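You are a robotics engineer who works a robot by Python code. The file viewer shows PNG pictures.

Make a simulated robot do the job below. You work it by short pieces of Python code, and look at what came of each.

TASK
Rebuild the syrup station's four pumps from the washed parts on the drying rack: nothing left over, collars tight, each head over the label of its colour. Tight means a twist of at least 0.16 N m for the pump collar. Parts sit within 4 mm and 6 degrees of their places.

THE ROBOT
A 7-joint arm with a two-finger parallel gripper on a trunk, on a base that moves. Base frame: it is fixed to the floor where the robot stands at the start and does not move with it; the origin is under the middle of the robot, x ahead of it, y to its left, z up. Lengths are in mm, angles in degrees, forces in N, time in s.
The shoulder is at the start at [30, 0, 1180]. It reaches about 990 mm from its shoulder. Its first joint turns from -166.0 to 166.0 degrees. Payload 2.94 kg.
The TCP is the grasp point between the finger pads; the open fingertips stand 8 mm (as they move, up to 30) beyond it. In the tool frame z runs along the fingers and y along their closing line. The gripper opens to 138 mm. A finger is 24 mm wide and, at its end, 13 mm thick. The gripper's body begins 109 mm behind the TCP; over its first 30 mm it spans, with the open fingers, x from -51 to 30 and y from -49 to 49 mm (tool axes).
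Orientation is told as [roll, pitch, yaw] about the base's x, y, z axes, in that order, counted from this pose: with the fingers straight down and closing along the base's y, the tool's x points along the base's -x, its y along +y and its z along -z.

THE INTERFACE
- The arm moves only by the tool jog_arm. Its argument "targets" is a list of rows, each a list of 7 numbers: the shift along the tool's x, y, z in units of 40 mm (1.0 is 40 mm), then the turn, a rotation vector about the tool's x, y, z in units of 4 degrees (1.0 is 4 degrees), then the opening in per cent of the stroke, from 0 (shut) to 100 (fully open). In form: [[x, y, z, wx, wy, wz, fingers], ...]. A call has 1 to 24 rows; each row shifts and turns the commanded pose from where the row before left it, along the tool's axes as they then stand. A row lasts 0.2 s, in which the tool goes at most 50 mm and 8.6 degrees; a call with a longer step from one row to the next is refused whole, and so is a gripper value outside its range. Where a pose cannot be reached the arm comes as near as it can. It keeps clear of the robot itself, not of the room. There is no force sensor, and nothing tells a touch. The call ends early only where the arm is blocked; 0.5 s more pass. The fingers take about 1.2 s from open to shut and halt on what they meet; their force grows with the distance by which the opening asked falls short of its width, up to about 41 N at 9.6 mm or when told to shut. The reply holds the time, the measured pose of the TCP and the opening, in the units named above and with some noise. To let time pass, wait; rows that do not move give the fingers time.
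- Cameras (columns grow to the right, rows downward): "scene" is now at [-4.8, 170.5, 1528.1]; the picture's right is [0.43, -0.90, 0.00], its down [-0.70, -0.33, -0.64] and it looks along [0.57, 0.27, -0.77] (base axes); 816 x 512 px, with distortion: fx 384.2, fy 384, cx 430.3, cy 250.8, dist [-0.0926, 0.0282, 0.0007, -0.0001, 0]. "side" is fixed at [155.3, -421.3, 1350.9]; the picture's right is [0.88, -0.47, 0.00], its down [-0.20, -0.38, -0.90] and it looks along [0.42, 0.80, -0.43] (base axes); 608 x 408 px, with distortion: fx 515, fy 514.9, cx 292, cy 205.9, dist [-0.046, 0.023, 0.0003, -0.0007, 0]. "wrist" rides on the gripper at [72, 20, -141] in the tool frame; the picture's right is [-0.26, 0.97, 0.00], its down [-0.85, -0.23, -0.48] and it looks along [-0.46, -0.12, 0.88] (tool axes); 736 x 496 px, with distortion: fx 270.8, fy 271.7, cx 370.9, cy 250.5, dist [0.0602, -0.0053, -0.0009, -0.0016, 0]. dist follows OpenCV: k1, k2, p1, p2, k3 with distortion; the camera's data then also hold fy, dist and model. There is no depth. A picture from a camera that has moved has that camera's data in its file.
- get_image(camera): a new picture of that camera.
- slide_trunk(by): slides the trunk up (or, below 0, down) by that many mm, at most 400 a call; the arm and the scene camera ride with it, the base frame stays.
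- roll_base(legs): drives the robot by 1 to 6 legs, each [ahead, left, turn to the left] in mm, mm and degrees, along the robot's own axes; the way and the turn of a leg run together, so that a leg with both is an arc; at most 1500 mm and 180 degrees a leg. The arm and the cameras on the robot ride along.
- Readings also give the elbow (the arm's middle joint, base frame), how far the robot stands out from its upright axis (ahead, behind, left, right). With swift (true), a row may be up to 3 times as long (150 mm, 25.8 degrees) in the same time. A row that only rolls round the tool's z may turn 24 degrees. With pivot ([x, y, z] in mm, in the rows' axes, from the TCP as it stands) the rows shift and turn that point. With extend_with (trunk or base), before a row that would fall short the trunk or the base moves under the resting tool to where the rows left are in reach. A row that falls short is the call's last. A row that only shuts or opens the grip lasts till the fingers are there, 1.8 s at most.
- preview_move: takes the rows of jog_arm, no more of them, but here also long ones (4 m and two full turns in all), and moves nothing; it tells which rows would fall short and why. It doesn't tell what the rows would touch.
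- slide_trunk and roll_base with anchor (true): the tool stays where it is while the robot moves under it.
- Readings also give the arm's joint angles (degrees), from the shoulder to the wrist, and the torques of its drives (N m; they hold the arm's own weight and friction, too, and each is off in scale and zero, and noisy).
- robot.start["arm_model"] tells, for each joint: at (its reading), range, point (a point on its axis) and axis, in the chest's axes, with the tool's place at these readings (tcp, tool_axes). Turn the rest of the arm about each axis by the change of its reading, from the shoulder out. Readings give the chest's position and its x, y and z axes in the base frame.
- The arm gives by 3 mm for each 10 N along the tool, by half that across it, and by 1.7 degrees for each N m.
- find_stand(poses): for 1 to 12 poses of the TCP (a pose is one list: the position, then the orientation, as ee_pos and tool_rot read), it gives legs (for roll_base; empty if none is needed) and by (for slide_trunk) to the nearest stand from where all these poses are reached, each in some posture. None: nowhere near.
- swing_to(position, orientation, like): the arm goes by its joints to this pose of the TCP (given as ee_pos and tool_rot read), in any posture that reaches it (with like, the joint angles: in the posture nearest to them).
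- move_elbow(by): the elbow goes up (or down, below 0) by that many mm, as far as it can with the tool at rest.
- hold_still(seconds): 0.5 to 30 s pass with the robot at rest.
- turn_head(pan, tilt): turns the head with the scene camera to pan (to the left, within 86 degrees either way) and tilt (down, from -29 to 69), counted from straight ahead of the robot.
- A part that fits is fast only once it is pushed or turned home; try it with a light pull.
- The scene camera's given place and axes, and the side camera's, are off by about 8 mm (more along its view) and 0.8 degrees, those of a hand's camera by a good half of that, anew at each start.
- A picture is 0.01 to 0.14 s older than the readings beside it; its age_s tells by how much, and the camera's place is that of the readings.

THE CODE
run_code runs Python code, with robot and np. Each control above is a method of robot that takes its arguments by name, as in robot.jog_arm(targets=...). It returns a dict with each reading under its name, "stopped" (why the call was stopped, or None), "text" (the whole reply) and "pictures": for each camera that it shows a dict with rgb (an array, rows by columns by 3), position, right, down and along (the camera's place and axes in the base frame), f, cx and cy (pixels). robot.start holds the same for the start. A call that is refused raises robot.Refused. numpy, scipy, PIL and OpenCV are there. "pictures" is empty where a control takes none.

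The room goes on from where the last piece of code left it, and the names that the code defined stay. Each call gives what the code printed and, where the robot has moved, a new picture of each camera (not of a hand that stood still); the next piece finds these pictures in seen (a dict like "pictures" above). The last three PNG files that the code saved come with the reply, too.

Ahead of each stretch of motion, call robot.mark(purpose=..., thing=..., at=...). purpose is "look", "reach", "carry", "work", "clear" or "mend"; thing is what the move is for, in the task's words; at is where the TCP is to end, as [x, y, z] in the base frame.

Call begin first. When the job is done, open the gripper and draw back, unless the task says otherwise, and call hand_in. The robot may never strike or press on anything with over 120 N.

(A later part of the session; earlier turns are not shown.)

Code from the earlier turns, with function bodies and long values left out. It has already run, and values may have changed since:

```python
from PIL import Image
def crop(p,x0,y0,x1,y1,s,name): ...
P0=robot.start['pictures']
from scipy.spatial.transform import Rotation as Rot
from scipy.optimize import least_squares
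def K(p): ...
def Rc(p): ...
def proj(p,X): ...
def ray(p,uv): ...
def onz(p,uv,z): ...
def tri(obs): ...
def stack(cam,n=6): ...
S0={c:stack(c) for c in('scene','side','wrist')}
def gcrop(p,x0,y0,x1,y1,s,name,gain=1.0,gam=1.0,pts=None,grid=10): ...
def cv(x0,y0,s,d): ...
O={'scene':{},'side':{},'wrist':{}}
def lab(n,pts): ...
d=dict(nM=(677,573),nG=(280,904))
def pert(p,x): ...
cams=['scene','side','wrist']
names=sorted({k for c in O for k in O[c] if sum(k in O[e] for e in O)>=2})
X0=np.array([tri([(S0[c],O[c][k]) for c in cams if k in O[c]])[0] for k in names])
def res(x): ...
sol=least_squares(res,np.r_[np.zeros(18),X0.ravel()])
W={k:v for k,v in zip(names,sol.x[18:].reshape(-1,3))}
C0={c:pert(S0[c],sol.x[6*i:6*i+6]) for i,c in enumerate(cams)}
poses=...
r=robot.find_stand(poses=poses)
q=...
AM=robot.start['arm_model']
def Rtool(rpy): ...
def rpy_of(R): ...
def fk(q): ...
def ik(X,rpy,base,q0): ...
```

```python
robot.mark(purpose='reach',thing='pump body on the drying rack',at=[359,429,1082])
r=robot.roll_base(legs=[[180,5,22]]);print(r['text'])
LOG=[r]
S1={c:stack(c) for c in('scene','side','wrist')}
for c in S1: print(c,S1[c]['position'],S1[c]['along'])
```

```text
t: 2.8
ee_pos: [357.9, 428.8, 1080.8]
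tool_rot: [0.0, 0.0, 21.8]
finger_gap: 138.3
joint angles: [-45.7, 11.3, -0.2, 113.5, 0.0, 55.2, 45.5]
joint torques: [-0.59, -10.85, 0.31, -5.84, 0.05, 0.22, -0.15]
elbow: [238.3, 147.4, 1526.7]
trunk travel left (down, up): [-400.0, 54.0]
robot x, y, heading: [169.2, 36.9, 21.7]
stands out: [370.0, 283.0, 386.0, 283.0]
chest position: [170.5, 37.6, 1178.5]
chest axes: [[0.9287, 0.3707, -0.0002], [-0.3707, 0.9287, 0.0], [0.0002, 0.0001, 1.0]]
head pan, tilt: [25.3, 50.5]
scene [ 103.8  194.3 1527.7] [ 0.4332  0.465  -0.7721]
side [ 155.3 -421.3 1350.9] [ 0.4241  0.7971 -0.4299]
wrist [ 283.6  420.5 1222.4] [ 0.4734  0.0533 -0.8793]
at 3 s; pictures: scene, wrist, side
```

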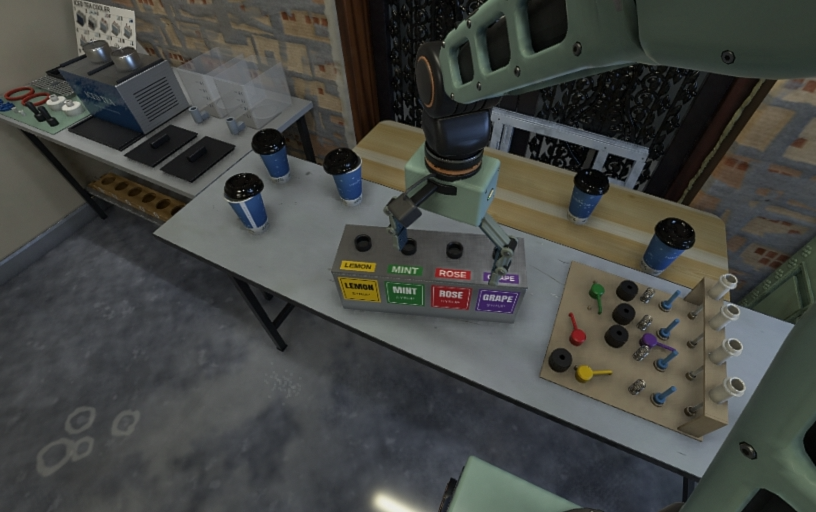

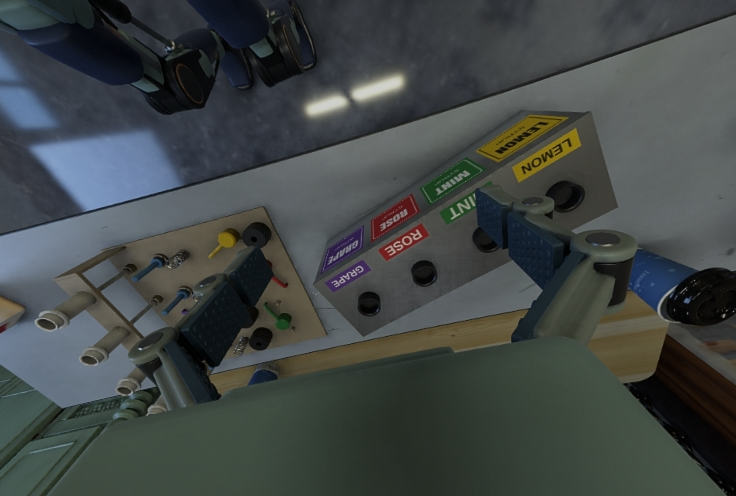

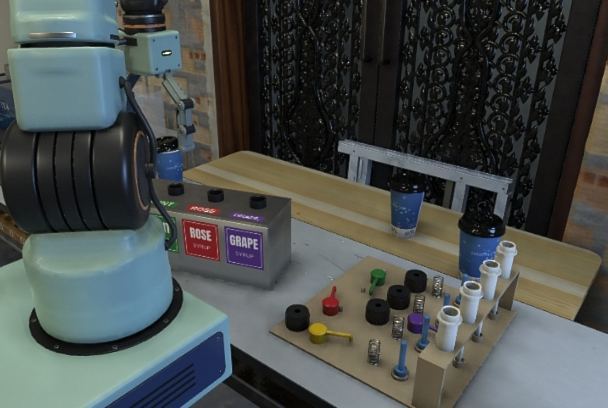

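```python
from scipy.spatial.transform import Slerp
# nominal camera pose in the tool frame, from the start
_R0=np.array(AM['tool_axes']).T; _u,_s,_vt=np.linalg.svd(_R0); _R0=_u@_vt
_t0=np.array(AM['tcp'])+[0,0,1180.]
RCT=Rc(P0['wrist'])@_R0            # tool -> cam
TCT=_R0.T@(P0['wrist']['position']-_t0)
print(TCT)
def tool_of(p):
    R=Rc(p).T@RCT; return np.array(p['position'])-R@TCT,R
def now():
    p=robot.get_image(camera='wrist')['pictures']['wrist']; return tool_of(p)
GAP=[100.]
def pct(g): return float(np.clip(g/1.383,0,100))
def plan(wps,v=45,w=8.0,acc=14,start=None,blend=25,g=None,gspan=(0,1)):
    """wps: list of (xyz, yaw or rpy); smooth path with rounded corners; returns rows"""
    X,R=start if start is not None else now()
    Ps=[X]+[np.array(a[0],float) for a in wps]
    Rs=[R]+[Rtool([0,0,a[1]] if np.isscalar(a[1]) else a[1]) for a in wps]
    rv=[Rot.from_matrix(Rs[i+1]@Rs[i].T).as_rotvec() for i in range(len(wps))]
    L=[max(np.linalg.norm(Ps[i+1]-Ps[i]),np.degrees(np.linalg.norm(rv[i]))*v/w,1e-3) for i in range(len(wps))]
    S=np.r_[0,np.cumsum(L)]
    def lin(s):
        i=min(max(np.searchsorted(S,s)-1,0),len(L)-1); f=(s-S[i])/L[i]
        return Ps[i]+f*(Ps[i+1]-Ps[i]),Rot.from_rotvec(rv[i]*f).as_matrix()@Rs[i]
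    def at(s):
        p,Rr=lin(s)
        for i in range(1,len(L)):
            b=min(blend,L[i-1]/2,L[i]/2)
            if abs(s-S[i])<b:
                t=(s-S[i]+b)/(2*b); p=(1-t)**2*lin(S[i]-b)[0]+2*t*(1-t)*Ps[i]+t*t*lin(S[i]+b)[0]
        return p,Rr
    n=1
    while True:
        st=np.minimum(np.minimum(np.arange(1,n+1),np.arange(n,0,-1))*acc,v)
        if st.sum()>=S[-1]: break
        n+=1
    ss=np.cumsum(st)/st.sum()*S[-1]
    rows=[];g0=GAP[0];g1=g0 if g is None else g
    for s in ss:
        p,Rr=at(s); f=np.clip((s/S[-1]-gspan[0])/(gspan[1]-gspan[0]),0,1)
        rows.append([*(R.T@(p-X)/40),*(np.degrees(Rot.from_matrix(R.T@Rr).as_rotvec())/4),g0+(g1-g0)*f]); X,R=p,Rr
    return [[float(a) for a in r] for r in rows]
def run(rows,quiet=False):
    for i in range(0,len(rows),24):
        r=robot.jog_arm(targets=rows[i:i+24]); LOG.append({k:v for k,v in r.items() if k!='pictures'}); GAP[0]=rows[i:i+24][-1][6]
        if r['stopped']: print('STOPPED',r['stopped'],r['text']); break
    X,R=now()
    if not quiet: print('t',r['t'],'cam-tcp',X.round(2),rpy_of(R).round(2),'read',r['ee_pos'],r['tool_rot'],'gap',r['finger_gap'],'\n   q',r['joint angles'],'tau',r['joint torques'],'chest',r['chest position'])
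    return r
def go(wps,**k): return run(plan(wps,**k))
VW=[S0['wrist'],S1['wrist']]
def look(n=4):
    p=stack('wrist',n); p['gap']=LOG[-1]['finger_gap']; VW.append(p); print('view',len(VW)-1); return p
robot.mark(purpose='reach',thing='pump body',at=[628,-12,985])
rows=plan([([628.5,-11.6,985],22.4)],g=pct(50));print(len(rows))
r=run(rows);print(r['text'])
p=look()
gcrop(p,200,100,560,400,4,'a.png',gam=.7)
```

```text
[  72.59801893   19.8213898  -141.29801893]
14
t 6.5 cam-tcp [628.01 -15.01 983.98] [ 0.32 -0.15 22.39] read [627.4, -14.8, 984.8] [0.3, 0.0, 22.3] gap 49.7 
   q [10.5, 25.4, -23.8, 114.8, 15.2, 42.8, -44.1] tau [-1.1, -12.87, -1.41, -4.66, -0.1, 0.16, -0.07] chest [170.9, 37.7, 1178.4]
t: 6.5
ee_pos: [627.4, -14.8, 984.8]
tool_rot: [0.3, 0.0, 22.3]
finger_gap: 49.7
joint angles: [10.5, 25.4, -23.8, 114.8, 15.2, 42.8, -44.1]
joint torques: [-1.1, -12.87, -1.41, -4.66, -0.1, 0.16, -0.07]
elbow: [381.4, 73.9, 1491.9]
joints allow a turn about the tool's z of: [260.0, -190.0]
trunk travel left (down, up): [-400.0, 54.0]
robot x, y, heading: [173.0, 34.9, 22.0]
stands out: [457.0, 283.0, 283.0, 283.0]
chest position: [170.9, 37.7, 1178.4]
chest axes: [[0.9286, 0.3712, 0.0], [-0.3712, 0.9286, -0.0001], [0.0, 0.0001, 1.0]]
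head pan, tilt: [25.3, 50.5]
view 2
at 6 s; pictures: scene, wrist, side, a.png
```

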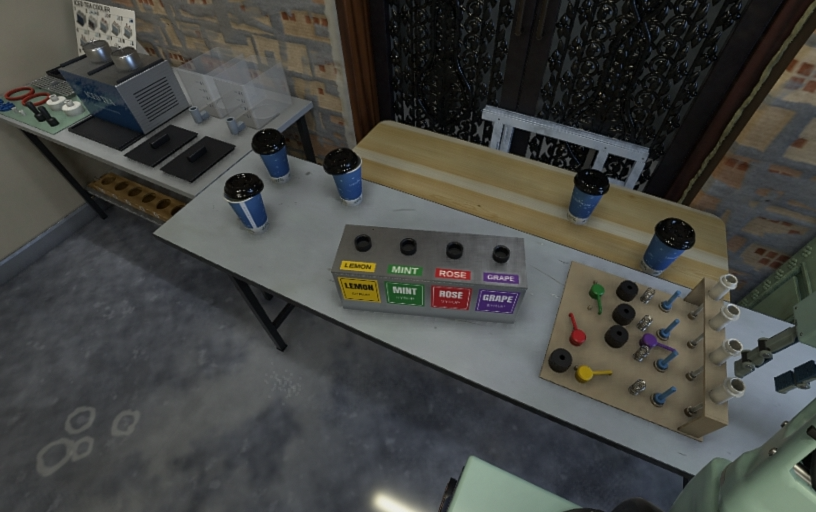

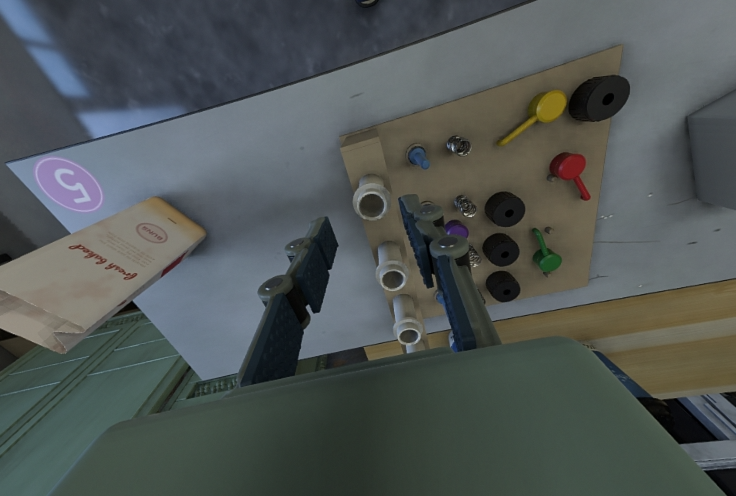

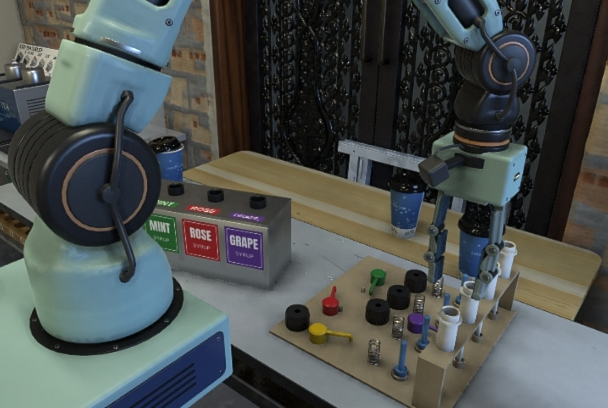

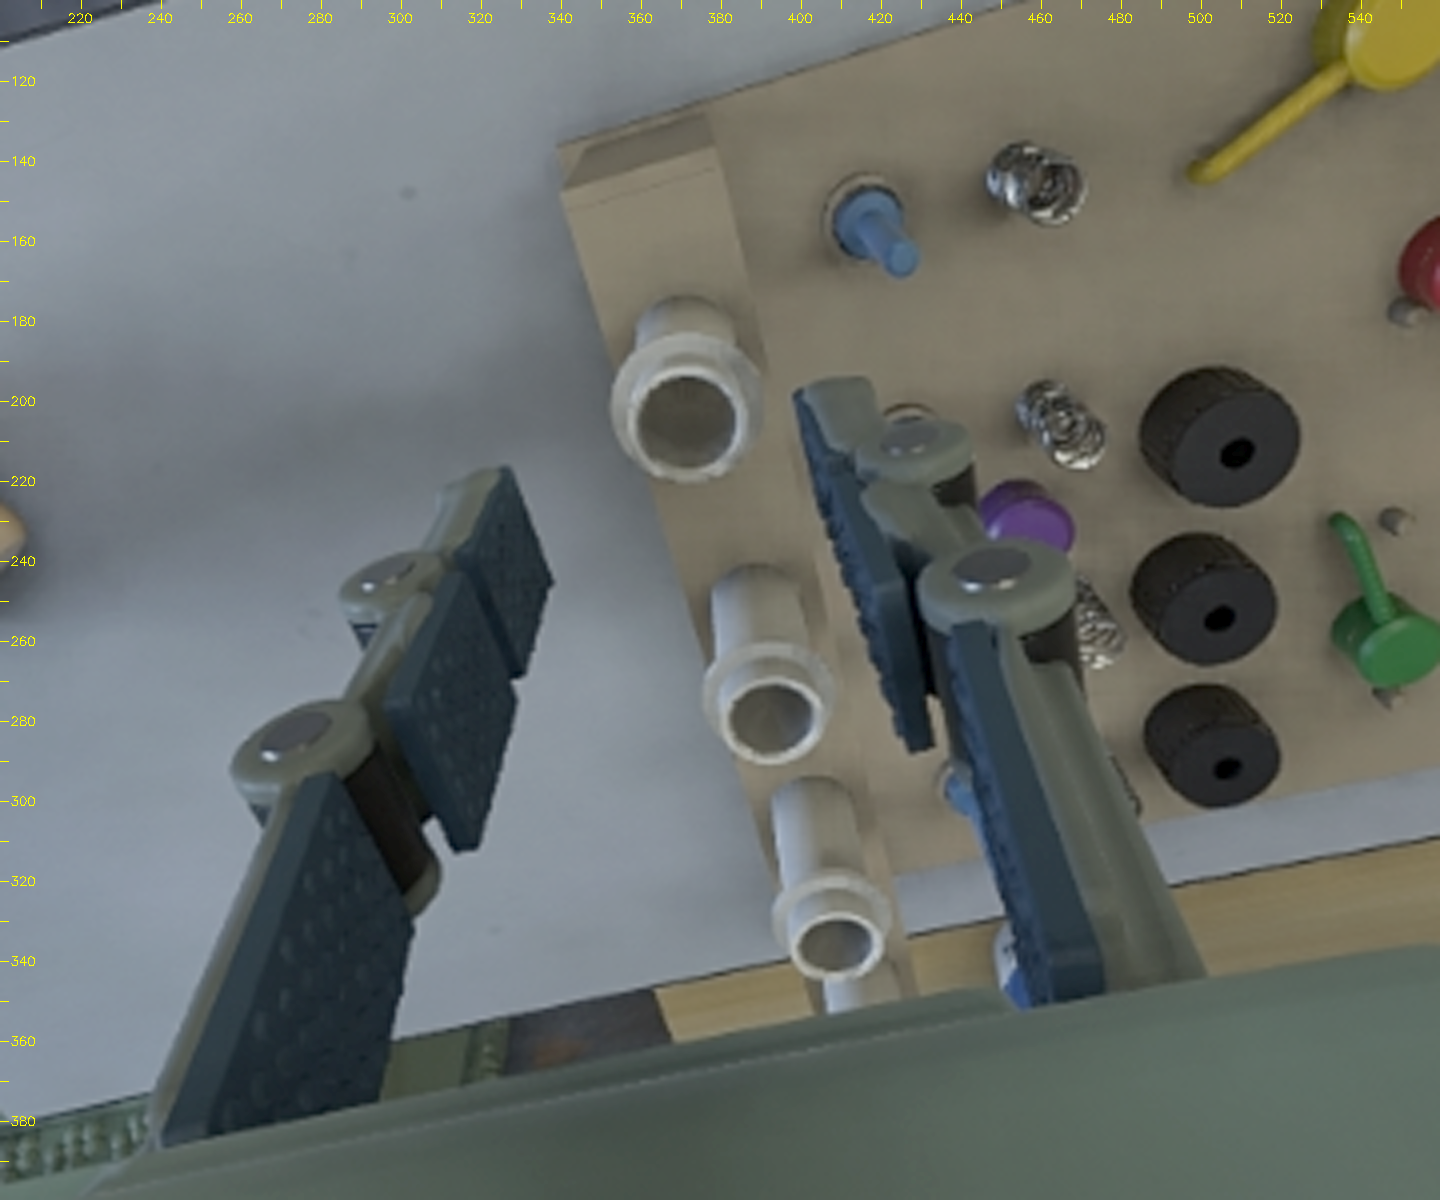

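```python
gcrop(VW[2],440,30,660,320,5,'a.png',gam=.6)
gcrop(VW[1],300,90,630,345,4,'b.png',gam=.6)
gcrop(VW[1],20,195,340,405,4,'c.png',gam=.6)
```

```text
at 6 s; pictures: a.png, b.png, c.png
```

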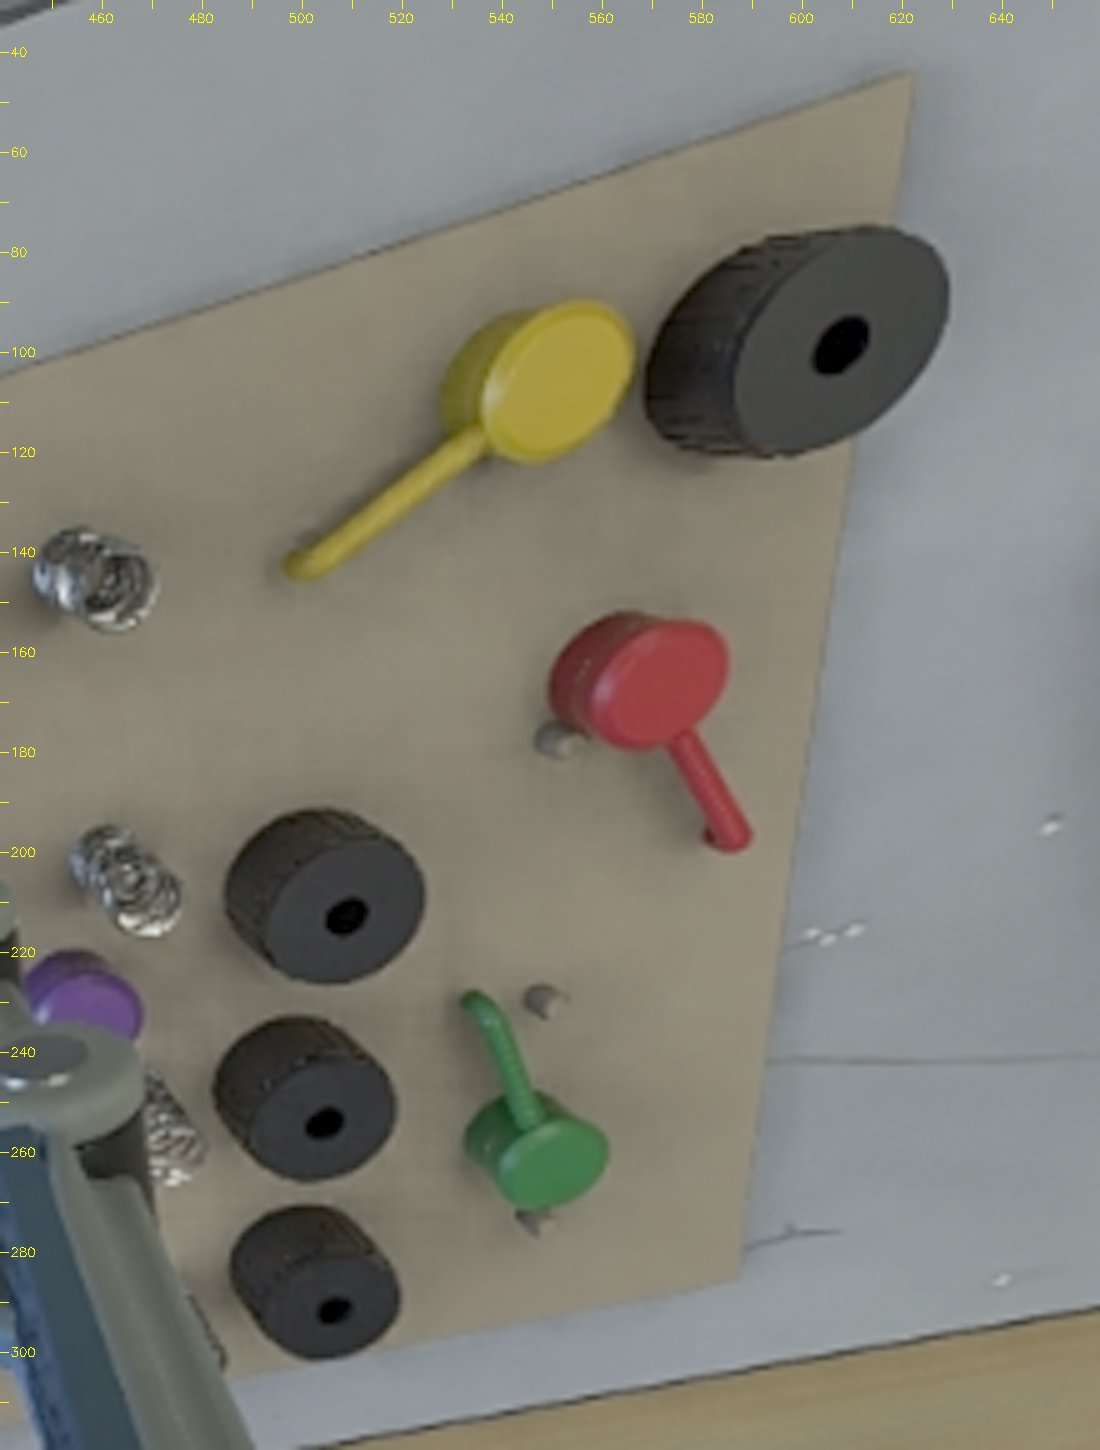

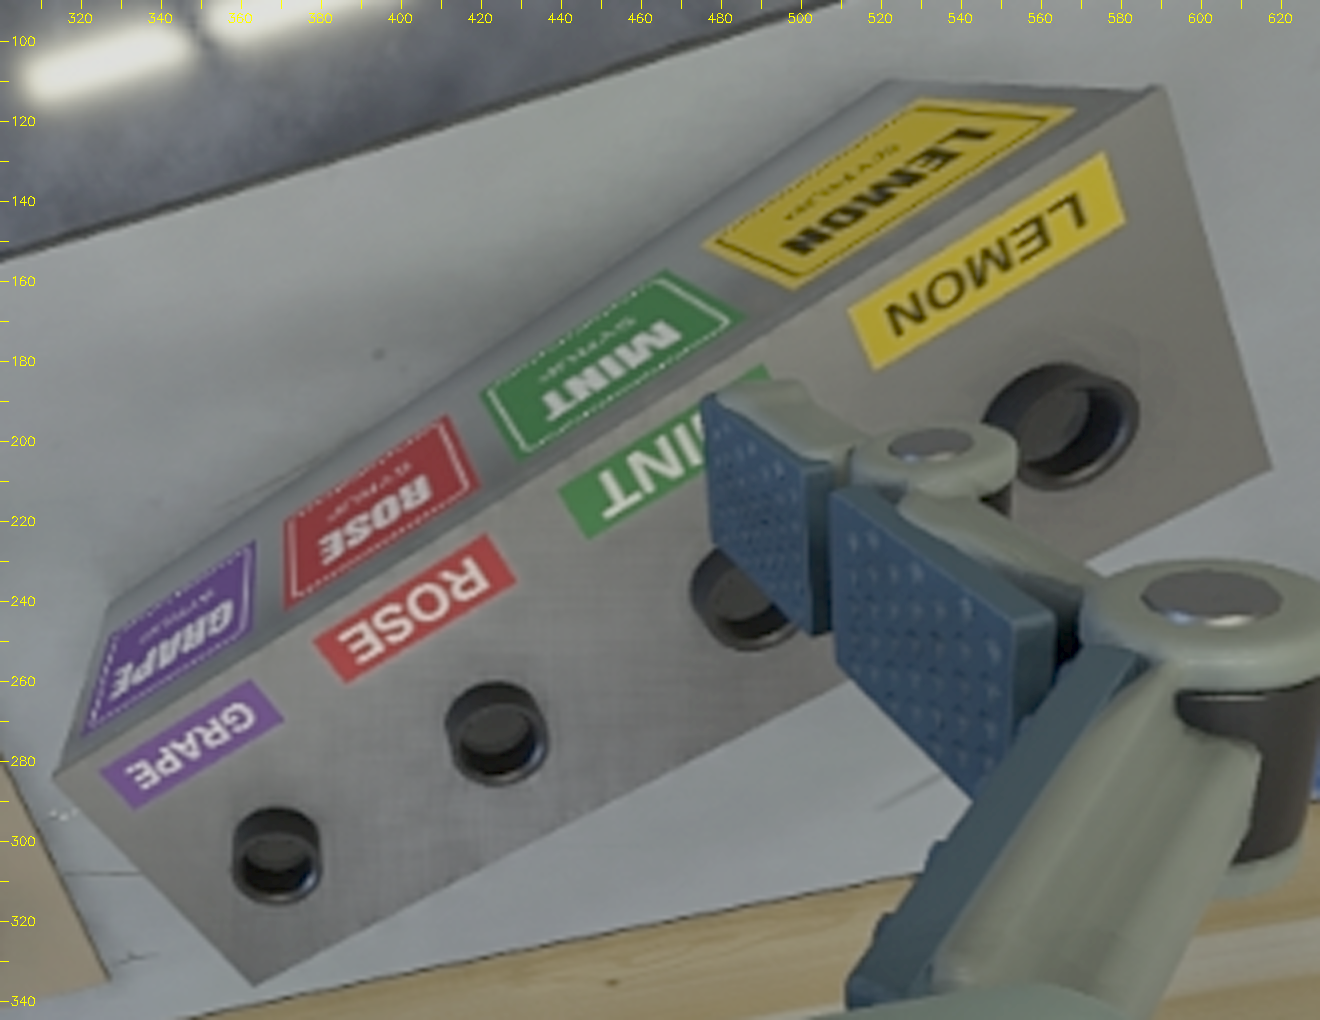

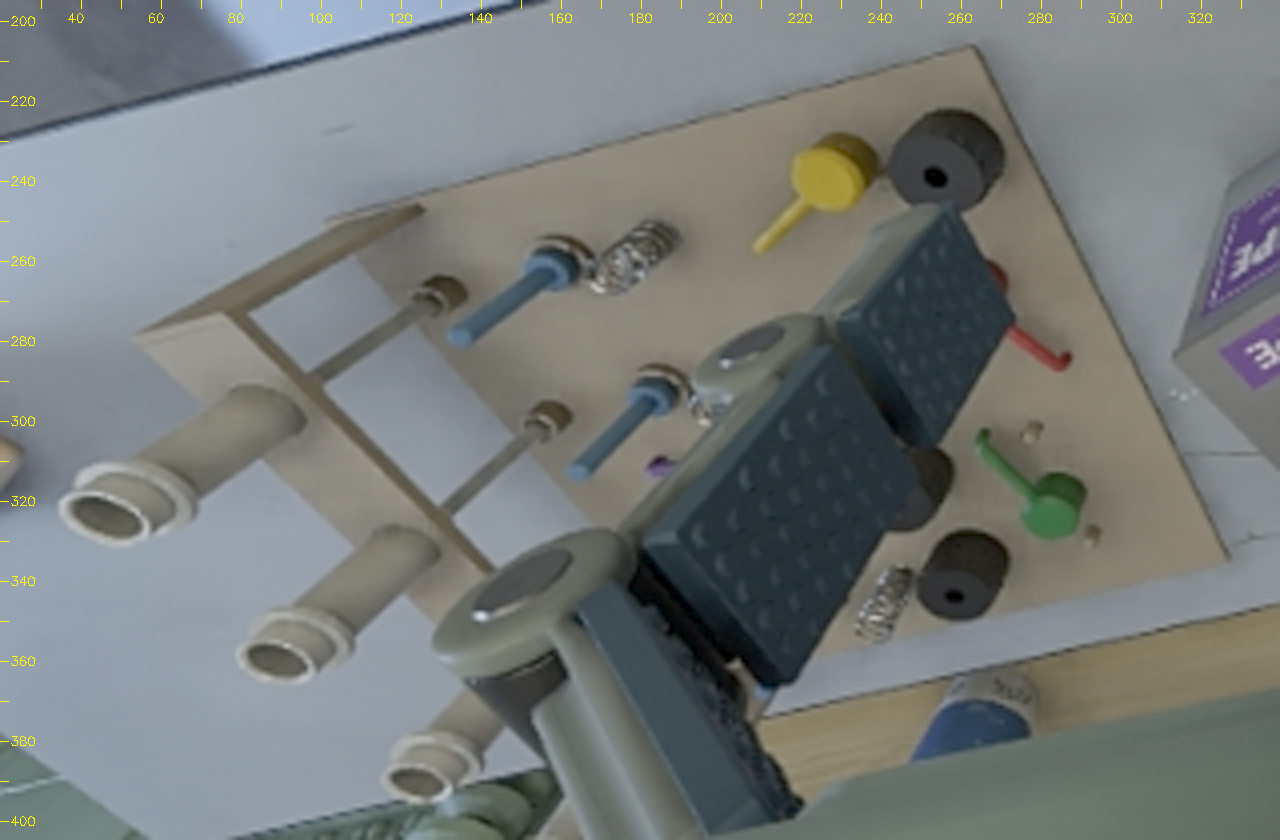

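```python
from scipy.ndimage import map_coordinates, gaussian_filter
OW={0:dict(O['wrist'])}
d=dict(nL=(1077,432),nR=(499,745),nG=(277,867))
d.update(lab('L',[(1077,108),(793,291),(701,245),(918,98)]));d.update(lab('M',[(745,315),(520,463),(479,393),(666,268)]));d.update(lab('R',[(481,487),(283,613),(284,519),(448,414)]));d.update(lab('G',[(253,625),(80,738),(110,632),(256,541)]))
OW[1]=cv(300,90,4,d)
OW[1].update(cv(20,195,4,dict(cA=(935,177),cD=(954,596),hY=(827,179),hG=(1050,514),p1=(459,336),p2=(578,470),b1=(106,516),b2=(277,661),b3=(416,783),kNL=(974,46),kFL=(1228,559),kNR=(326,219))))
OW[2]=cv(440,30,5,dict(cA=(841,345),cB=(346,916),cC=(324,1123),cD=(334,1310),hY=(557,381),hR=(659,684),hG=(552,1162),kNL=(917,71),kFL=(740,1277)))
OW[2].update(cv(200,100,4,dict(b1=(687,422),b2=(771,718),b3=(835,946),p1=(901,259),kNR=(557,146))))
def gray(p): return p['rgb'].astype(float).mean(2)
def fitcircle(p,C,r,pol,srch=2.0,arc=None,fixr=False,img=None,n=72,sig=0.6,ret=False,minq=0.35):
    """circle level at C; pol=+1: brighter outside, -1: darker outside, 0: any"""
    g=gaussian_filter(gray(p) if img is None else img,sig); C=np.array(C,float)
    th=np.radians(np.linspace(0,360,n,endpoint=False) if arc is None else np.concatenate([np.arange(a,b,360/n) for a,b in arc]))
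    U=np.c_[np.cos(th),np.sin(th),0*th]
    for it in range(3):
        a=proj(p,C+r*U); t=proj(p,C+r*np.c_[np.cos(th+.01),np.sin(th+.01),0*th])-a; nn=np.c_[t[:,1],-t[:,0]]; nn/=np.linalg.norm(nn,axis=1)[:,None]
        nn*=np.sign(((a-proj(p,C))*nn).sum(1))[:,None]
        s=np.arange(-srch,srch+.01,.1); Q=a[:,None]+s[None,:,None]*nn[:,None]
        f=lambda Q: map_coordinates(g,[Q[...,1],Q[...,0]],order=3,mode='nearest')
        D=f(Q+.4*nn[:,None])-f(Q-.4*nn[:,None]); D=np.abs(D) if pol==0 else D*pol
        k=D.argmax(1); m=D.max(1); ok=(k>0)&(k<len(s)-1)&(m>minq*np.median(m))&(m>0.5)
        E=Q[np.arange(len(k)),k][ok]; Z=np.array([onz(p,e,C[2]) for e in E])[:,:2]
        so=least_squares(lambda x: np.linalg.norm(Z-x[:2],axis=1)-(r if fixr else x[2]),[C[0],C[1],r],loss='soft_l1',f_scale=.2)
        C[:2]=so.x[:2]; r=r if fixr else so.x[2]; srch=max(1.2,srch*.7)
    e=float(np.sqrt(np.mean(so.fun**2)))
    return (C,r,e,E) if ret else (C,r,e)
XM=sol.x[12:18].copy(); XS=sol.x[0:6].copy(); XD=sol.x[6:12].copy()
def cw(p): return pert(p,XM)
for v in (0,1,2):
    q=cw(VW[v])
    for k in OW[v]:
        if k[0] in 'cb':
            C,r_,e=fitcircle(q,onz(q,OW[v][k],W[k][2]),5 if k[0]=='c' else 10.3,1)
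            uv=proj(q,C)[0]; print(v,k,C.round(1),round(r_,2),round(e,2),(uv-OW[v][k]).round(2)); OW[v][k]=uv
GR=[['LTL','LTR','MTL','MTR','RTL','RTR','GTL','GTR'],['LBL','LBR','MBL','MBR','RBL','RBR','GBL','GBR'],['cA','cB','cC','cD'],['p1','p2','p3','p4'],['b1','b2','b3','b4'],['hY','hR','hG','hP'],['kNL','kNR','kFL'],['nL','nM','nR','nG']]
SIGK={}
def BA(verbose=True):
    global XM,XS,XD,W
    views=[('s',S0['scene'],O['scene']),('d',S0['side'],O['side'])]+[('w',VW[v],OW[v]) for v in OW]
    nm=sorted({k for _,_,o in views for k in o if sum(k in e[2] for e in views)>=2})
    X0=np.array([W[k] if k in W else tri([(cw(p) if c=='w' else p,o[k]) for c,p,o in views if k in o])[0] for k in nm])
    pre=[]
    for c,p,o in views:
        idx=[j for j,k in enumerate(nm) if k in o]
        sg=np.array([(0.15 if (c=='w' and nm[j][0] in 'cbf') else 0.45) for j in idx])
        pre.append((c,p,idx,np.array([o[nm[j]] for j in idx]),sg))
    def res(x):
        X=x[18:].reshape(-1,3);r=[]
        for c,p,idx,uv,sg in pre:
            q=pert(p,x[{'s':slice(0,6),'d':slice(6,12),'w':slice(12,18)}[c]]); r.append(((proj(q,X[idx])-uv)/sg[:,None]).ravel())
        r.append(x[:18]/np.r_[[5,5,8,.5,.5,.5]*2,[3,3,4,.3,.3,.3]])
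        for grp in GR:
            g=[nm.index(k) for k in grp if k in nm]
            if len(g)>1: z=X[g,2]; r.append((z-z.mean())/.2)
        return np.concatenate(r)
    s=least_squares(res,np.r_[XS,XD,XM,X0.ravel()],loss='soft_l1',f_scale=1.5)
    XS,XD,XM=s.x[:6],s.x[6:12],s.x[12:18]; W.update({k:v for k,v in zip(nm,s.x[18:].reshape(-1,3))})
    cov=np.linalg.inv(s.jac.T@s.jac); print('cost',s.cost,len(s.fun),'XM',XM.round(2),'+-',np.sqrt(np.diag(cov))[12:18].round(2))
    i=0
    for c,p,idx,uv,sg in pre:
        e=s.fun[i:i+2*len(idx)].reshape(-1,2)*sg[:,None]; i+=2*len(idx); print(c,len(idx),'rms',np.sqrt((e**2).mean()).round(2),'mean',e.mean(0).round(2),'worst',nm[idx[np.abs(e).max(1).argmax()]],np.abs(e).max().round(2))
    if verbose:
        for k in nm:
            if k[0].islower(): print(k,W[k].round(1),end='; ')
BA()
```

```text
0 cA [523.3 237.8 779. ] 5.48 0.17 [0.1  0.17]
0 cB [660.9 182.6 779. ] 5.39 0.22 [0.04 0.07]
0 cC [723.4 200.1 779. ] 5.37 0.24 [0.11 0.12]
1 cA [525.  237.3 779. ] 5.4 0.12 [0.04 0.01]
1 cD [790.6 227.1 779. ] 5.38 0.15 [-0.04  0.02]
1 b1 [632.6 -12.1 904.4] 10.18 0.42 [-0.05  0.33]
1 b2 [706.3  18.8 904.3] 9.88 0.3 [-0.3  -0.05]
1 b3 [780.1  50.  904.2] 9.73 0.27 [ 0.23 -0.22]
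2 cA [521.7 240.3 779. ] 5.65 0.1 [-0.08  0.13]
2 cB [660.9 184.4 779. ] 5.6 0.14 [0.07 0.11]
2 cC [723.8 202.  779. ] 5.58 0.16 [0.11 0.12]
2 cD [789.4 229.2 779. ] 5.51 0.13 [-0.03  0.12]
2 b1 [630.3 -11.5 904.4] 10.82 0.23 [-0.34  0.4 ]
2 b2 [704.8  19.8 904.3] 10.62 0.21 [-0.11  0.29]
2 b3 [779.3  50.9 904.2] 10.37 0.21 [ 0.07 -0.15]
cost 65.20472349807787 341 XM [ 5.1   0.76 -6.69  0.11 -0.24 -0.2 ] +- [0.7  1.75 3.21 0.06 0.04 0.03]
s 34 rms 0.26 mean [0.01 0.  ] worst LBL 0.91
d 37 rms 0.32 mean [-0.01 -0.  ] worst LBL 1.04
w 26 rms 0.53 mean [-0.02  0.12] worst GTL 3.25
w 31 rms 0.25 mean [0.02 0.1 ] worst LTL 0.58
w 14 rms 0.21 mean [-0.03 -0.05] worst kFL 0.84
b1 [627.4  -8.3 907.1]; b2 [701.1  22.2 907.2]; b3 [775.1  52.7 907.2]; b4 [848.4  83.5 907.2]; cA [521.7 240.8 782.4]; cB [659.  185.2 782.5]; cC [721.5 202.4 782.5]; cD [786.7 229.3 782.5]; hG [730.7 280.5 773.7]; hP [701.  128.8 773.7]; hR [594.  244.4 773.7]; hY [533.2 189.  773.7]; kFL [778.2 378.  750.4]; kNL [469.5 251.1 750.3]; kNR [594.1 -52.3 750.3]; nG [546.3 453.  913.2]; nL [355.8 668.9 913.2]; nM [419.6 597.4 913.2]; nR [482.9 524.7 913.2]; p1 [603.   50.3 819.3]; p2 [676.4  81.1 819.3]; p3 [750.  111.7 819.3]; p4 [824.6 141.8 819.3];
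at 6 s; pictures: none, as the robot has not moved
```

```python
OW[0].pop('GTL',None)
im=np.mean([VW[0]['rgb'],VW[1]['rgb']],0).astype(np.uint8)
a=gcrop(VW[1],220,235,290,315,10,None,gam=.5);b=gcrop(VW[1],465,178,535,258,10,None,gam=.5)
Image.fromarray(np.hstack([a,b])).save('a.png')
a=gcrop(VW[2],290,205,360,285,10,None,gam=.5);b=gcrop(VW[2],380,185,450,265,10,None,gam=.5)
Image.fromarray(np.hstack([a,b])).save('b.png')
S2={c:stack(c) for c in('scene','side')}
gcrop(S2['side'],400,130,540,360,5,'c.png',gam=.7)
```

```text
at 6 s; pictures: a.png, b.png, c.png
```

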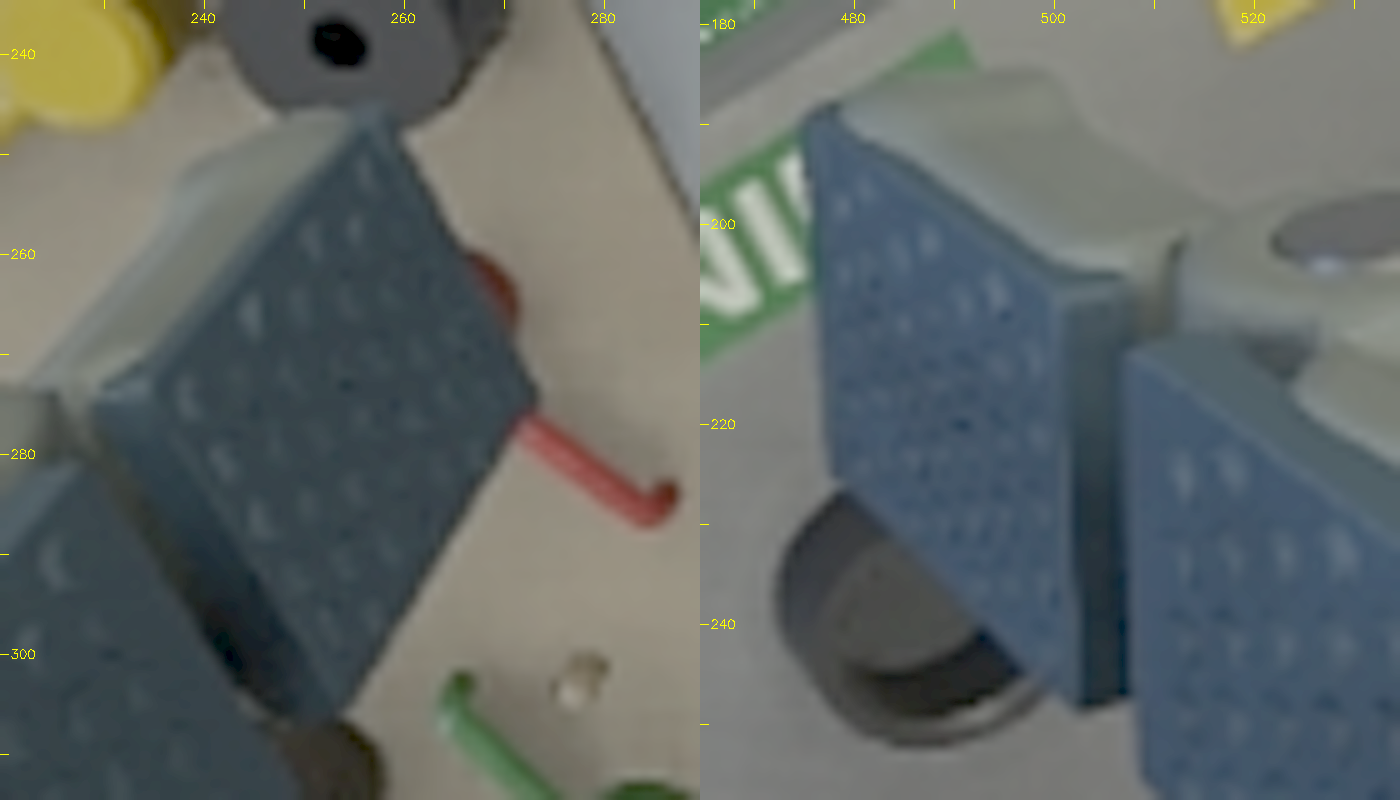

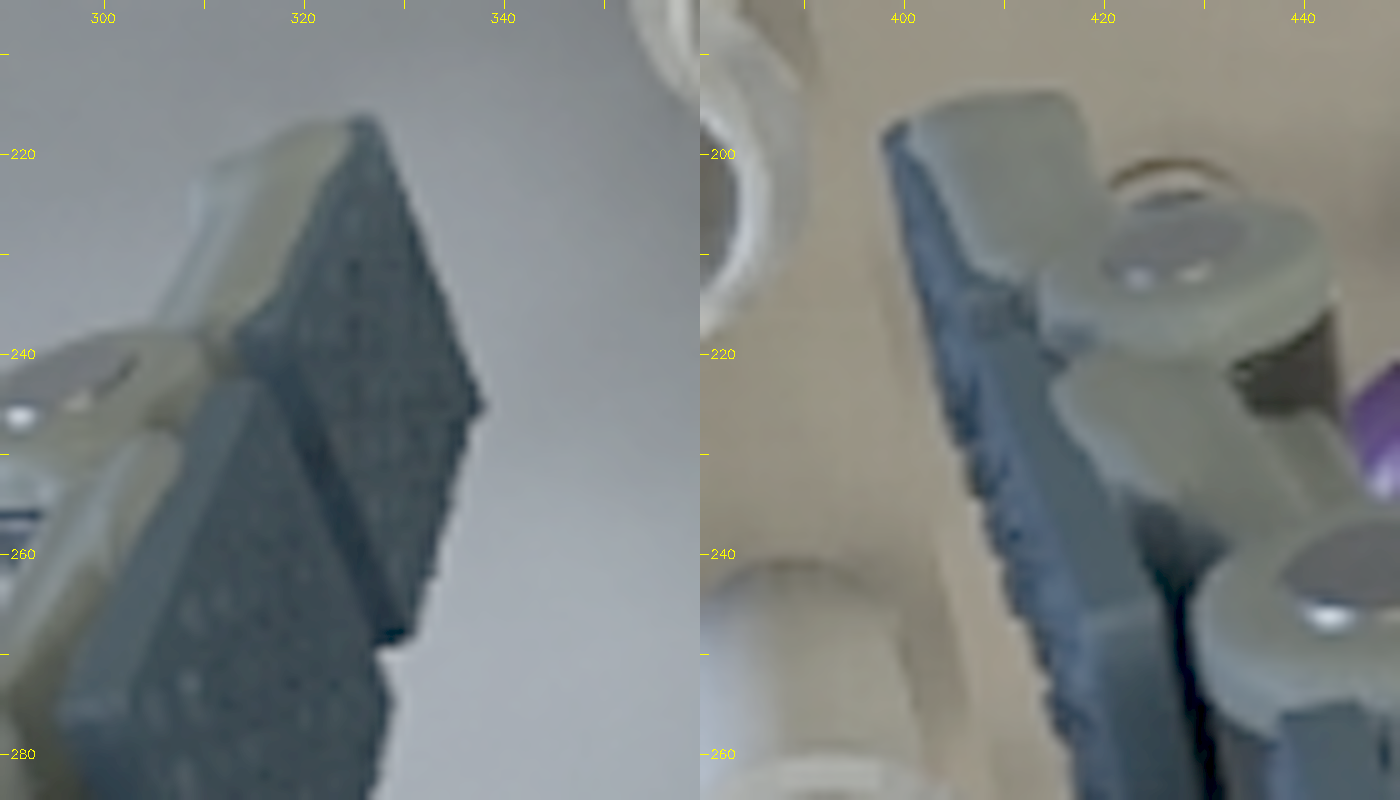

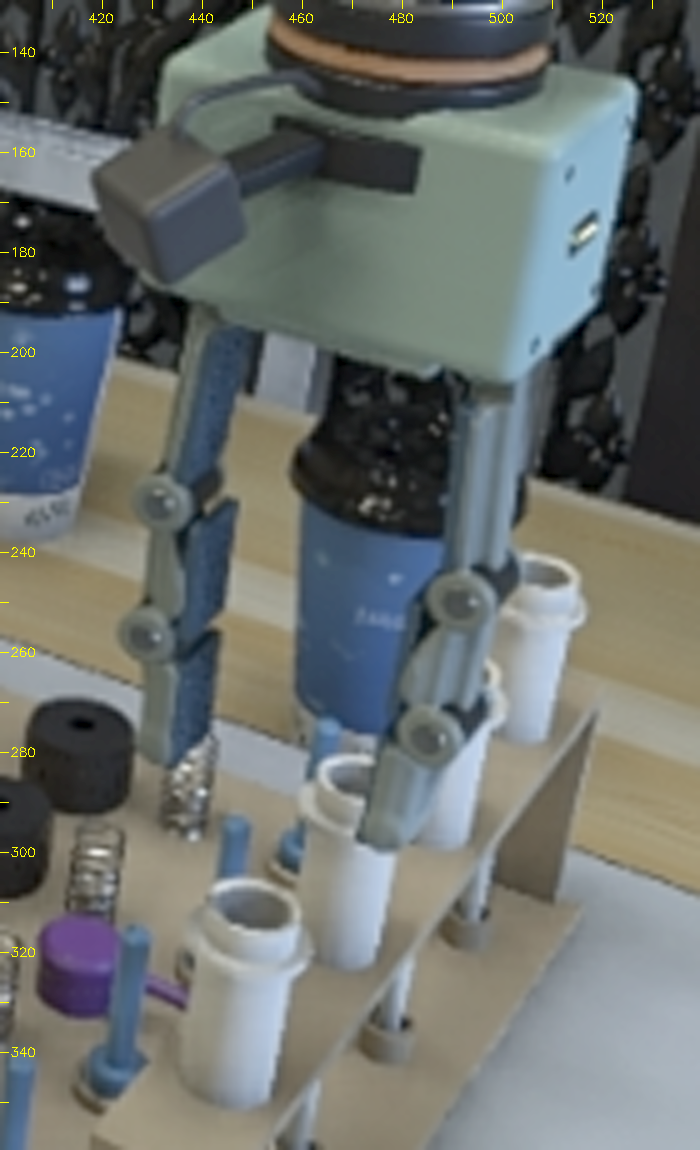

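```python
PT=dict(P0['wrist']); PT['position']=TCT.copy(); PT['right'],PT['down'],PT['along']=RCT   # camera in tool frame
FO=[(138.3,-1,1,0,(257.85,245.05)),(138.3,-1,-1,0,(273.55,274.55)),(138.3,-1,1,1,(234.75,271.75)),(138.3,-1,-1,1,(253.35,306.15)),
    (138.3,1,1,0,(475.15,189.35)),(138.3,1,-1,0,(477.35,224.75)),(138.3,1,1,1,(500.05,206.75)),(138.3,1,-1,1,(502.35,248.75)),
    (49.7,-1,1,0,(327.15,216.15)),(49.7,-1,-1,0,(338.15,245.35)),(49.7,-1,1,1,(317.85,237.35)),(49.7,-1,-1,1,(330.85,268.55)),(49.7,1,1,0,(397.45,198.25))]
def fres(xm,fp):
    q=pert(PT,xm); zo,zc,hw,ln,dy=fp
    X=np.array([[sx*hw,sy*(g/2+dy),(zo if g>100 else zc)-b*ln] for g,sy,sx,b,uv in FO])
    return (proj(q,X)-np.array([f[4] for f in FO])).ravel()
s=least_squares(lambda x:np.r_[fres(np.r_[x[:3],XM[3:]],x[3:])/.4,(x[3]-8)/.5,x[7]/.3],np.r_[XM[:3],8,28,12,25,0]);print(s.x.round(2),s.fun.round(1))
s=least_squares(lambda x:np.r_[fres(np.r_[x[:3],XM[3:]],x[3:])/.4,(x[3]-8)/.5,x[7]/3],np.r_[XM[:3],8,28,12,25,0]);print(s.x.round(2),s.fun.round(1))
```

```text
[ 2.43  4.93 -6.27  8.   28.22 11.61 33.01  0.46] [-2.1 -0.3 -1.9 -1.1 -1.2  3.9  2.8 -0.5  0.6 -3.1  2.8 -2.2 -2.   1.4
 -2.7  0.5 -1.1  0.8 -1.6 -0.4  2.9 -0.5  3.1  2.1  0.9 -1.6  0.   1.5]
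[ 2.41  4.95 -6.98  8.   28.47 11.66 33.14  0.72] [-1.9 -0.2 -1.7 -1.1 -1.   3.9  3.  -0.4  0.6 -3.   2.8 -2.1 -2.   1.5
 -2.7  0.6 -1.4  0.7 -1.9 -0.5  2.5 -0.6  2.7  2.   1.5 -1.9 -0.   0.2]
at 6 s; pictures: none, as the robot has not moved
```

```python
def fres(xm,fp):
    q=pert(PT,xm); zo,zc,hw,hwb,ln,dy,dyb=fp
    X=np.array([[sx*(hwb if b else hw),sy*(g/2+(dyb if b else dy)),(zo if g>100 else zc)-b*ln] for g,sy,sx,b,uv in FO])
    return (proj(q,X)-np.array([f[4] for f in FO])).ravel()
s=least_squares(lambda x:np.r_[fres(np.r_[x[:3],XM[3:]],x[3:])/.4,(x[3]-8)/.5,x[8:10]/2],np.r_[XM[:3],8,28,12,12,25,0,0]);print(s.x.round(2),s.fun.round(1))
s=least_squares(lambda x:np.r_[fres(x[:6],x[6:])/.4,(x[6]-8)/.5,x[11:13]/2],np.r_[XM,8,28,12,12,25,0,0]);print(s.x.round(2),s.fun.round(1))
q=pert(PT,XM)
for g,sy,sx,b,uv in FO:
    d=ray(q,uv);t=(sy*g/2-q['position'][1])/d[1];X=q['position']+t*d
    t=(sx*12-q['position'][0])/d[0];print(g,sy,sx,b,X.round(1),(q['position']+t*d).round(1))
```

```text
[ 2.35  4.58 -7.28  8.   28.91 11.72 11.78 31.91  0.34  1.71] [ 0.1  0.7  0.2  0.  -2.   3.   2.1 -1.3 -1.3 -0.9  1.   0.   0.2 -0.4
 -0.7 -1.1  0.4  1.1 -0.2 -0.1  0.  -1.4  0.4  1.1  0.1 -0.6 -0.   0.2
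  0.9]
[ 1.770e+00  5.880e+00 -7.740e+00 -2.900e-01 -4.100e-01 -3.000e-02
  8.000e+00  2.901e+01  1.176e+01  1.176e+01  3.238e+01  4.900e-01
  1.710e+00] [ 0.2 -0.3 -0.1 -0.5 -2.1  2.   1.4 -1.7 -1.3 -0.2  0.8  0.8  0.5  0.3
 -0.6 -0.5  0.5  1.  -0.4  0.2  0.6 -1.7  0.4  1.   0.7 -0.3 -0.   0.2
  0.9]
138.3 -1 1 0 [ 12.1 -69.2  15.8] [ 12.  -69.3  16.1]
138.3 -1 -1 0 [-12.2 -69.2  15.6] [-12.  -68.9  15.2]
138.3 -1 1 1 [ 13.  -69.2 -18.1] [ 12.  -70.7 -16. ]
138.3 -1 -1 1 [-10.7 -69.2 -20.1] [-12.  -70.6 -18.2]
138.3 1 1 0 [18.8 69.2 -3.1] [12.  74.6 14.8]
138.3 1 -1 0 [-3.1 69.2 -1.5] [-12.   74.2  15.3]
138.3 1 1 1 [ 20.2  69.2 -34.8] [ 12.   75.9 -17.4]
138.3 1 -1 1 [ -0.8  69.2 -35.2] [-12.   75.7 -18.3]
49.7 -1 1 0 [ 10.4 -24.8  43.1] [ 12.  -23.6  38.2]
49.7 -1 -1 0 [-15.1 -24.8  43.2] [-12.  -23.1  36.6]
49.7 -1 1 1 [ 11.7 -24.8   4.2] [ 12.  -24.6   3.4]
49.7 -1 -1 1 [-12.2 -24.8   4.7] [-12.  -24.7   4.3]
49.7 1 1 0 [  84.2   24.8 -178.9] [12.  28.7 36.6]
at 6 s; pictures: none, as the robot has not moved
```

```python
FP=np.array([8,28.9,11.7,11.8,32,.3,1.7]); DV={}
def BA(verbose=True,sv=(.4,.04)):
    global XM,XS,XD,W,FP,DV
    views=[('s',S0['scene'],O['scene'],None),('d',S0['side'],O['side'],None)]+[('w',VW[v],OW[v],v) for v in OW]
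    nm=sorted({k for _,_,o,_ in views for k in o if sum(k in e[2] for e in views)>=2})
    X0=np.array([W[k] if k in W else tri([(cw(p) if c=='w' else p,o[k]) for c,p,o,_ in views if k in o])[0] for k in nm])
    pre=[];nv=len(OW);vi={v:i for i,v in enumerate(OW)}
    for c,p,o,v in views:
        idx=[j for j,k in enumerate(nm) if k in o]
        sg=np.array([(0.15 if (c=='w' and nm[j][0] in 'cbf') else 0.35) for j in idx])
        pre.append((c,p,idx,np.array([o[nm[j]] for j in idx]),sg,v))
    o1=25+6*nv
    def res(x):
        X=x[o1:].reshape(-1,3);r=[];D=x[25:o1].reshape(-1,6)
        for c,p,idx,uv,sg,v in pre:
            q=pert(p,x[:6] if c=='s' else x[6:12] if c=='d' else x[12:18]+D[vi[v]]); r.append(((proj(q,X[idx])-uv)/sg[:,None]).ravel())
        r.append(x[:18]/np.r_[[5,5,8,.5,.5,.5]*2,[3,3,5,.3,.3,.3]])
        r.append((D/np.repeat(sv,3)).ravel())
        r.append(np.r_[fres(x[12:18],x[18:25])/.45,(x[18]-8)/.5,x[23]/.5,x[24]/2])
        for grp in GR:
            g=[nm.index(k) for k in grp if k in nm]
            if len(g)>1: z=X[g,2]; r.append((z-z.mean())/.2)
        return np.concatenate(r)
    s=least_squares(res,np.r_[XS,XD,XM,FP,np.concatenate([DV.get(v,np.zeros(6)) for v in OW]),X0.ravel()],loss='soft_l1',f_scale=1.5,max_nfev=25)
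    XS,XD,XM,FP=s.x[:6],s.x[6:12],s.x[12:18],s.x[18:25]; W.update({k:v for k,v in zip(nm,s.x[o1:].reshape(-1,3))}); DV={v:s.x[25+6*i:31+6*i] for v,i in vi.items()}
    cov=np.linalg.inv(s.jac.T@s.jac); print('cost',round(s.cost,1),len(s.fun),'XM',XM.round(2),'+-',np.sqrt(np.diag(cov))[12:18].round(2),'FP',FP.round(2))
    i=0
    for c,p,idx,uv,sg,v in pre:
        e=s.fun[i:i+2*len(idx)].reshape(-1,2)*sg[:,None]; i+=2*len(idx); print(c,v,len(idx),'rms',np.sqrt((e**2).mean()).round(2),'worst',nm[idx[np.abs(e).max(1).argmax()]],np.abs(e).max().round(2),DV[v].round(2) if v is not None else '')
    if verbose:
        for k in nm:
            if k[0].islower(): print(k,W[k].round(1),end='; ')
        print()
np.set_printoptions(suppress=True,linewidth=160)
BA()
def circ(p,C,r,n=60):
    th=np.linspace(0,2*np.pi,n,endpoint=False); return proj(p,np.array(C)+r*np.c_[np.cos(th),np.sin(th),0*th])
q=cw(VW[2]); C,r_,e=fitcircle(q,W['b1'],10.5,1); print(C,r_,e)
q1=cw(VW[1]); qs=pert(S0['side'],XD)
def prof(p,C,lst,n=40): return np.vstack([circ(p,np.array(C)+[0,0,dz],r,n) for dz,r in lst])
L=[(0,13),(-11,17.5),(-14,17.5),(-62,13)]
a=gcrop(q,340,165,405,230,10,None,gam=.8,pts=prof(q,W['b1'],L));b=gcrop(q1,30,275,110,340,10,None,gam=.8,pts=prof(q1,W['b1'],L))
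Image.fromarray(np.hstack([a,b])).save('a.png')
gcrop(qs,425,295,495,380,10,'b.png',pts=prof(qs,W['b1'],L))
```

```text
cost 80.2 386 XM [ 2.41  4.75 -7.05  0.04 -0.23 -0.09] +- [0.23 0.34 0.84 0.07 0.07 0.06] FP [ 8.05 28.91 11.71 11.75 31.97  0.27  1.63]
s None 34 rms 0.24 worst LBL 0.79 
d None 37 rms 0.3 worst LBL 0.87 
w 0 25 rms 0.23 worst LBL 0.68 [ 0.31  0.25  0.11  0.04 -0.03  0.04]
w 1 31 rms 0.24 worst GTL 0.72 [-0.12 -0.28 -0.34 -0.03 -0.   -0.07]
w 2 14 rms 0.17 worst kFL 0.55 [-0.05 -0.04  0.12 -0.01  0.03  0.  ]
b1 [630.7 -10.9 909.1]; b2 [704.4  19.7 909.1]; b3 [778.2  50.3 909. ]; b4 [851.4  81.  909.1]; cA [524.6 237.9 784. ]; cB [662.  182.5 784.1]; cC [724.5 199.8 784.1]; cD [789.5 226.7 784.1]; hG [733.6 277.9 775.2]; hP [704.2 126.2 775.3]; hR [596.9 241.6 775.3]; hY [536.1 186.1 775.3]; kFL [780.7 375.4 752. ]; kNL [472.3 248.2 751.9]; kNR [597.4 -55.3 751.9]; nG [549.4 450.6 914.4]; nL [358.4 666.8 914.4]; nM [422.  595.1 914.4]; nR [485.9 522.5 914.4]; p1 [606.2  47.5 821.1]; p2 [679.6  78.4 821.1]; p3 [753.  109.  821.1]; p4 [827.5 139.2 821.1]; 
[630.74387458 -10.74076482 909.05512293] 10.692281578769856 0.23462957423068675
at 6 s; pictures: a.png, b.png
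```

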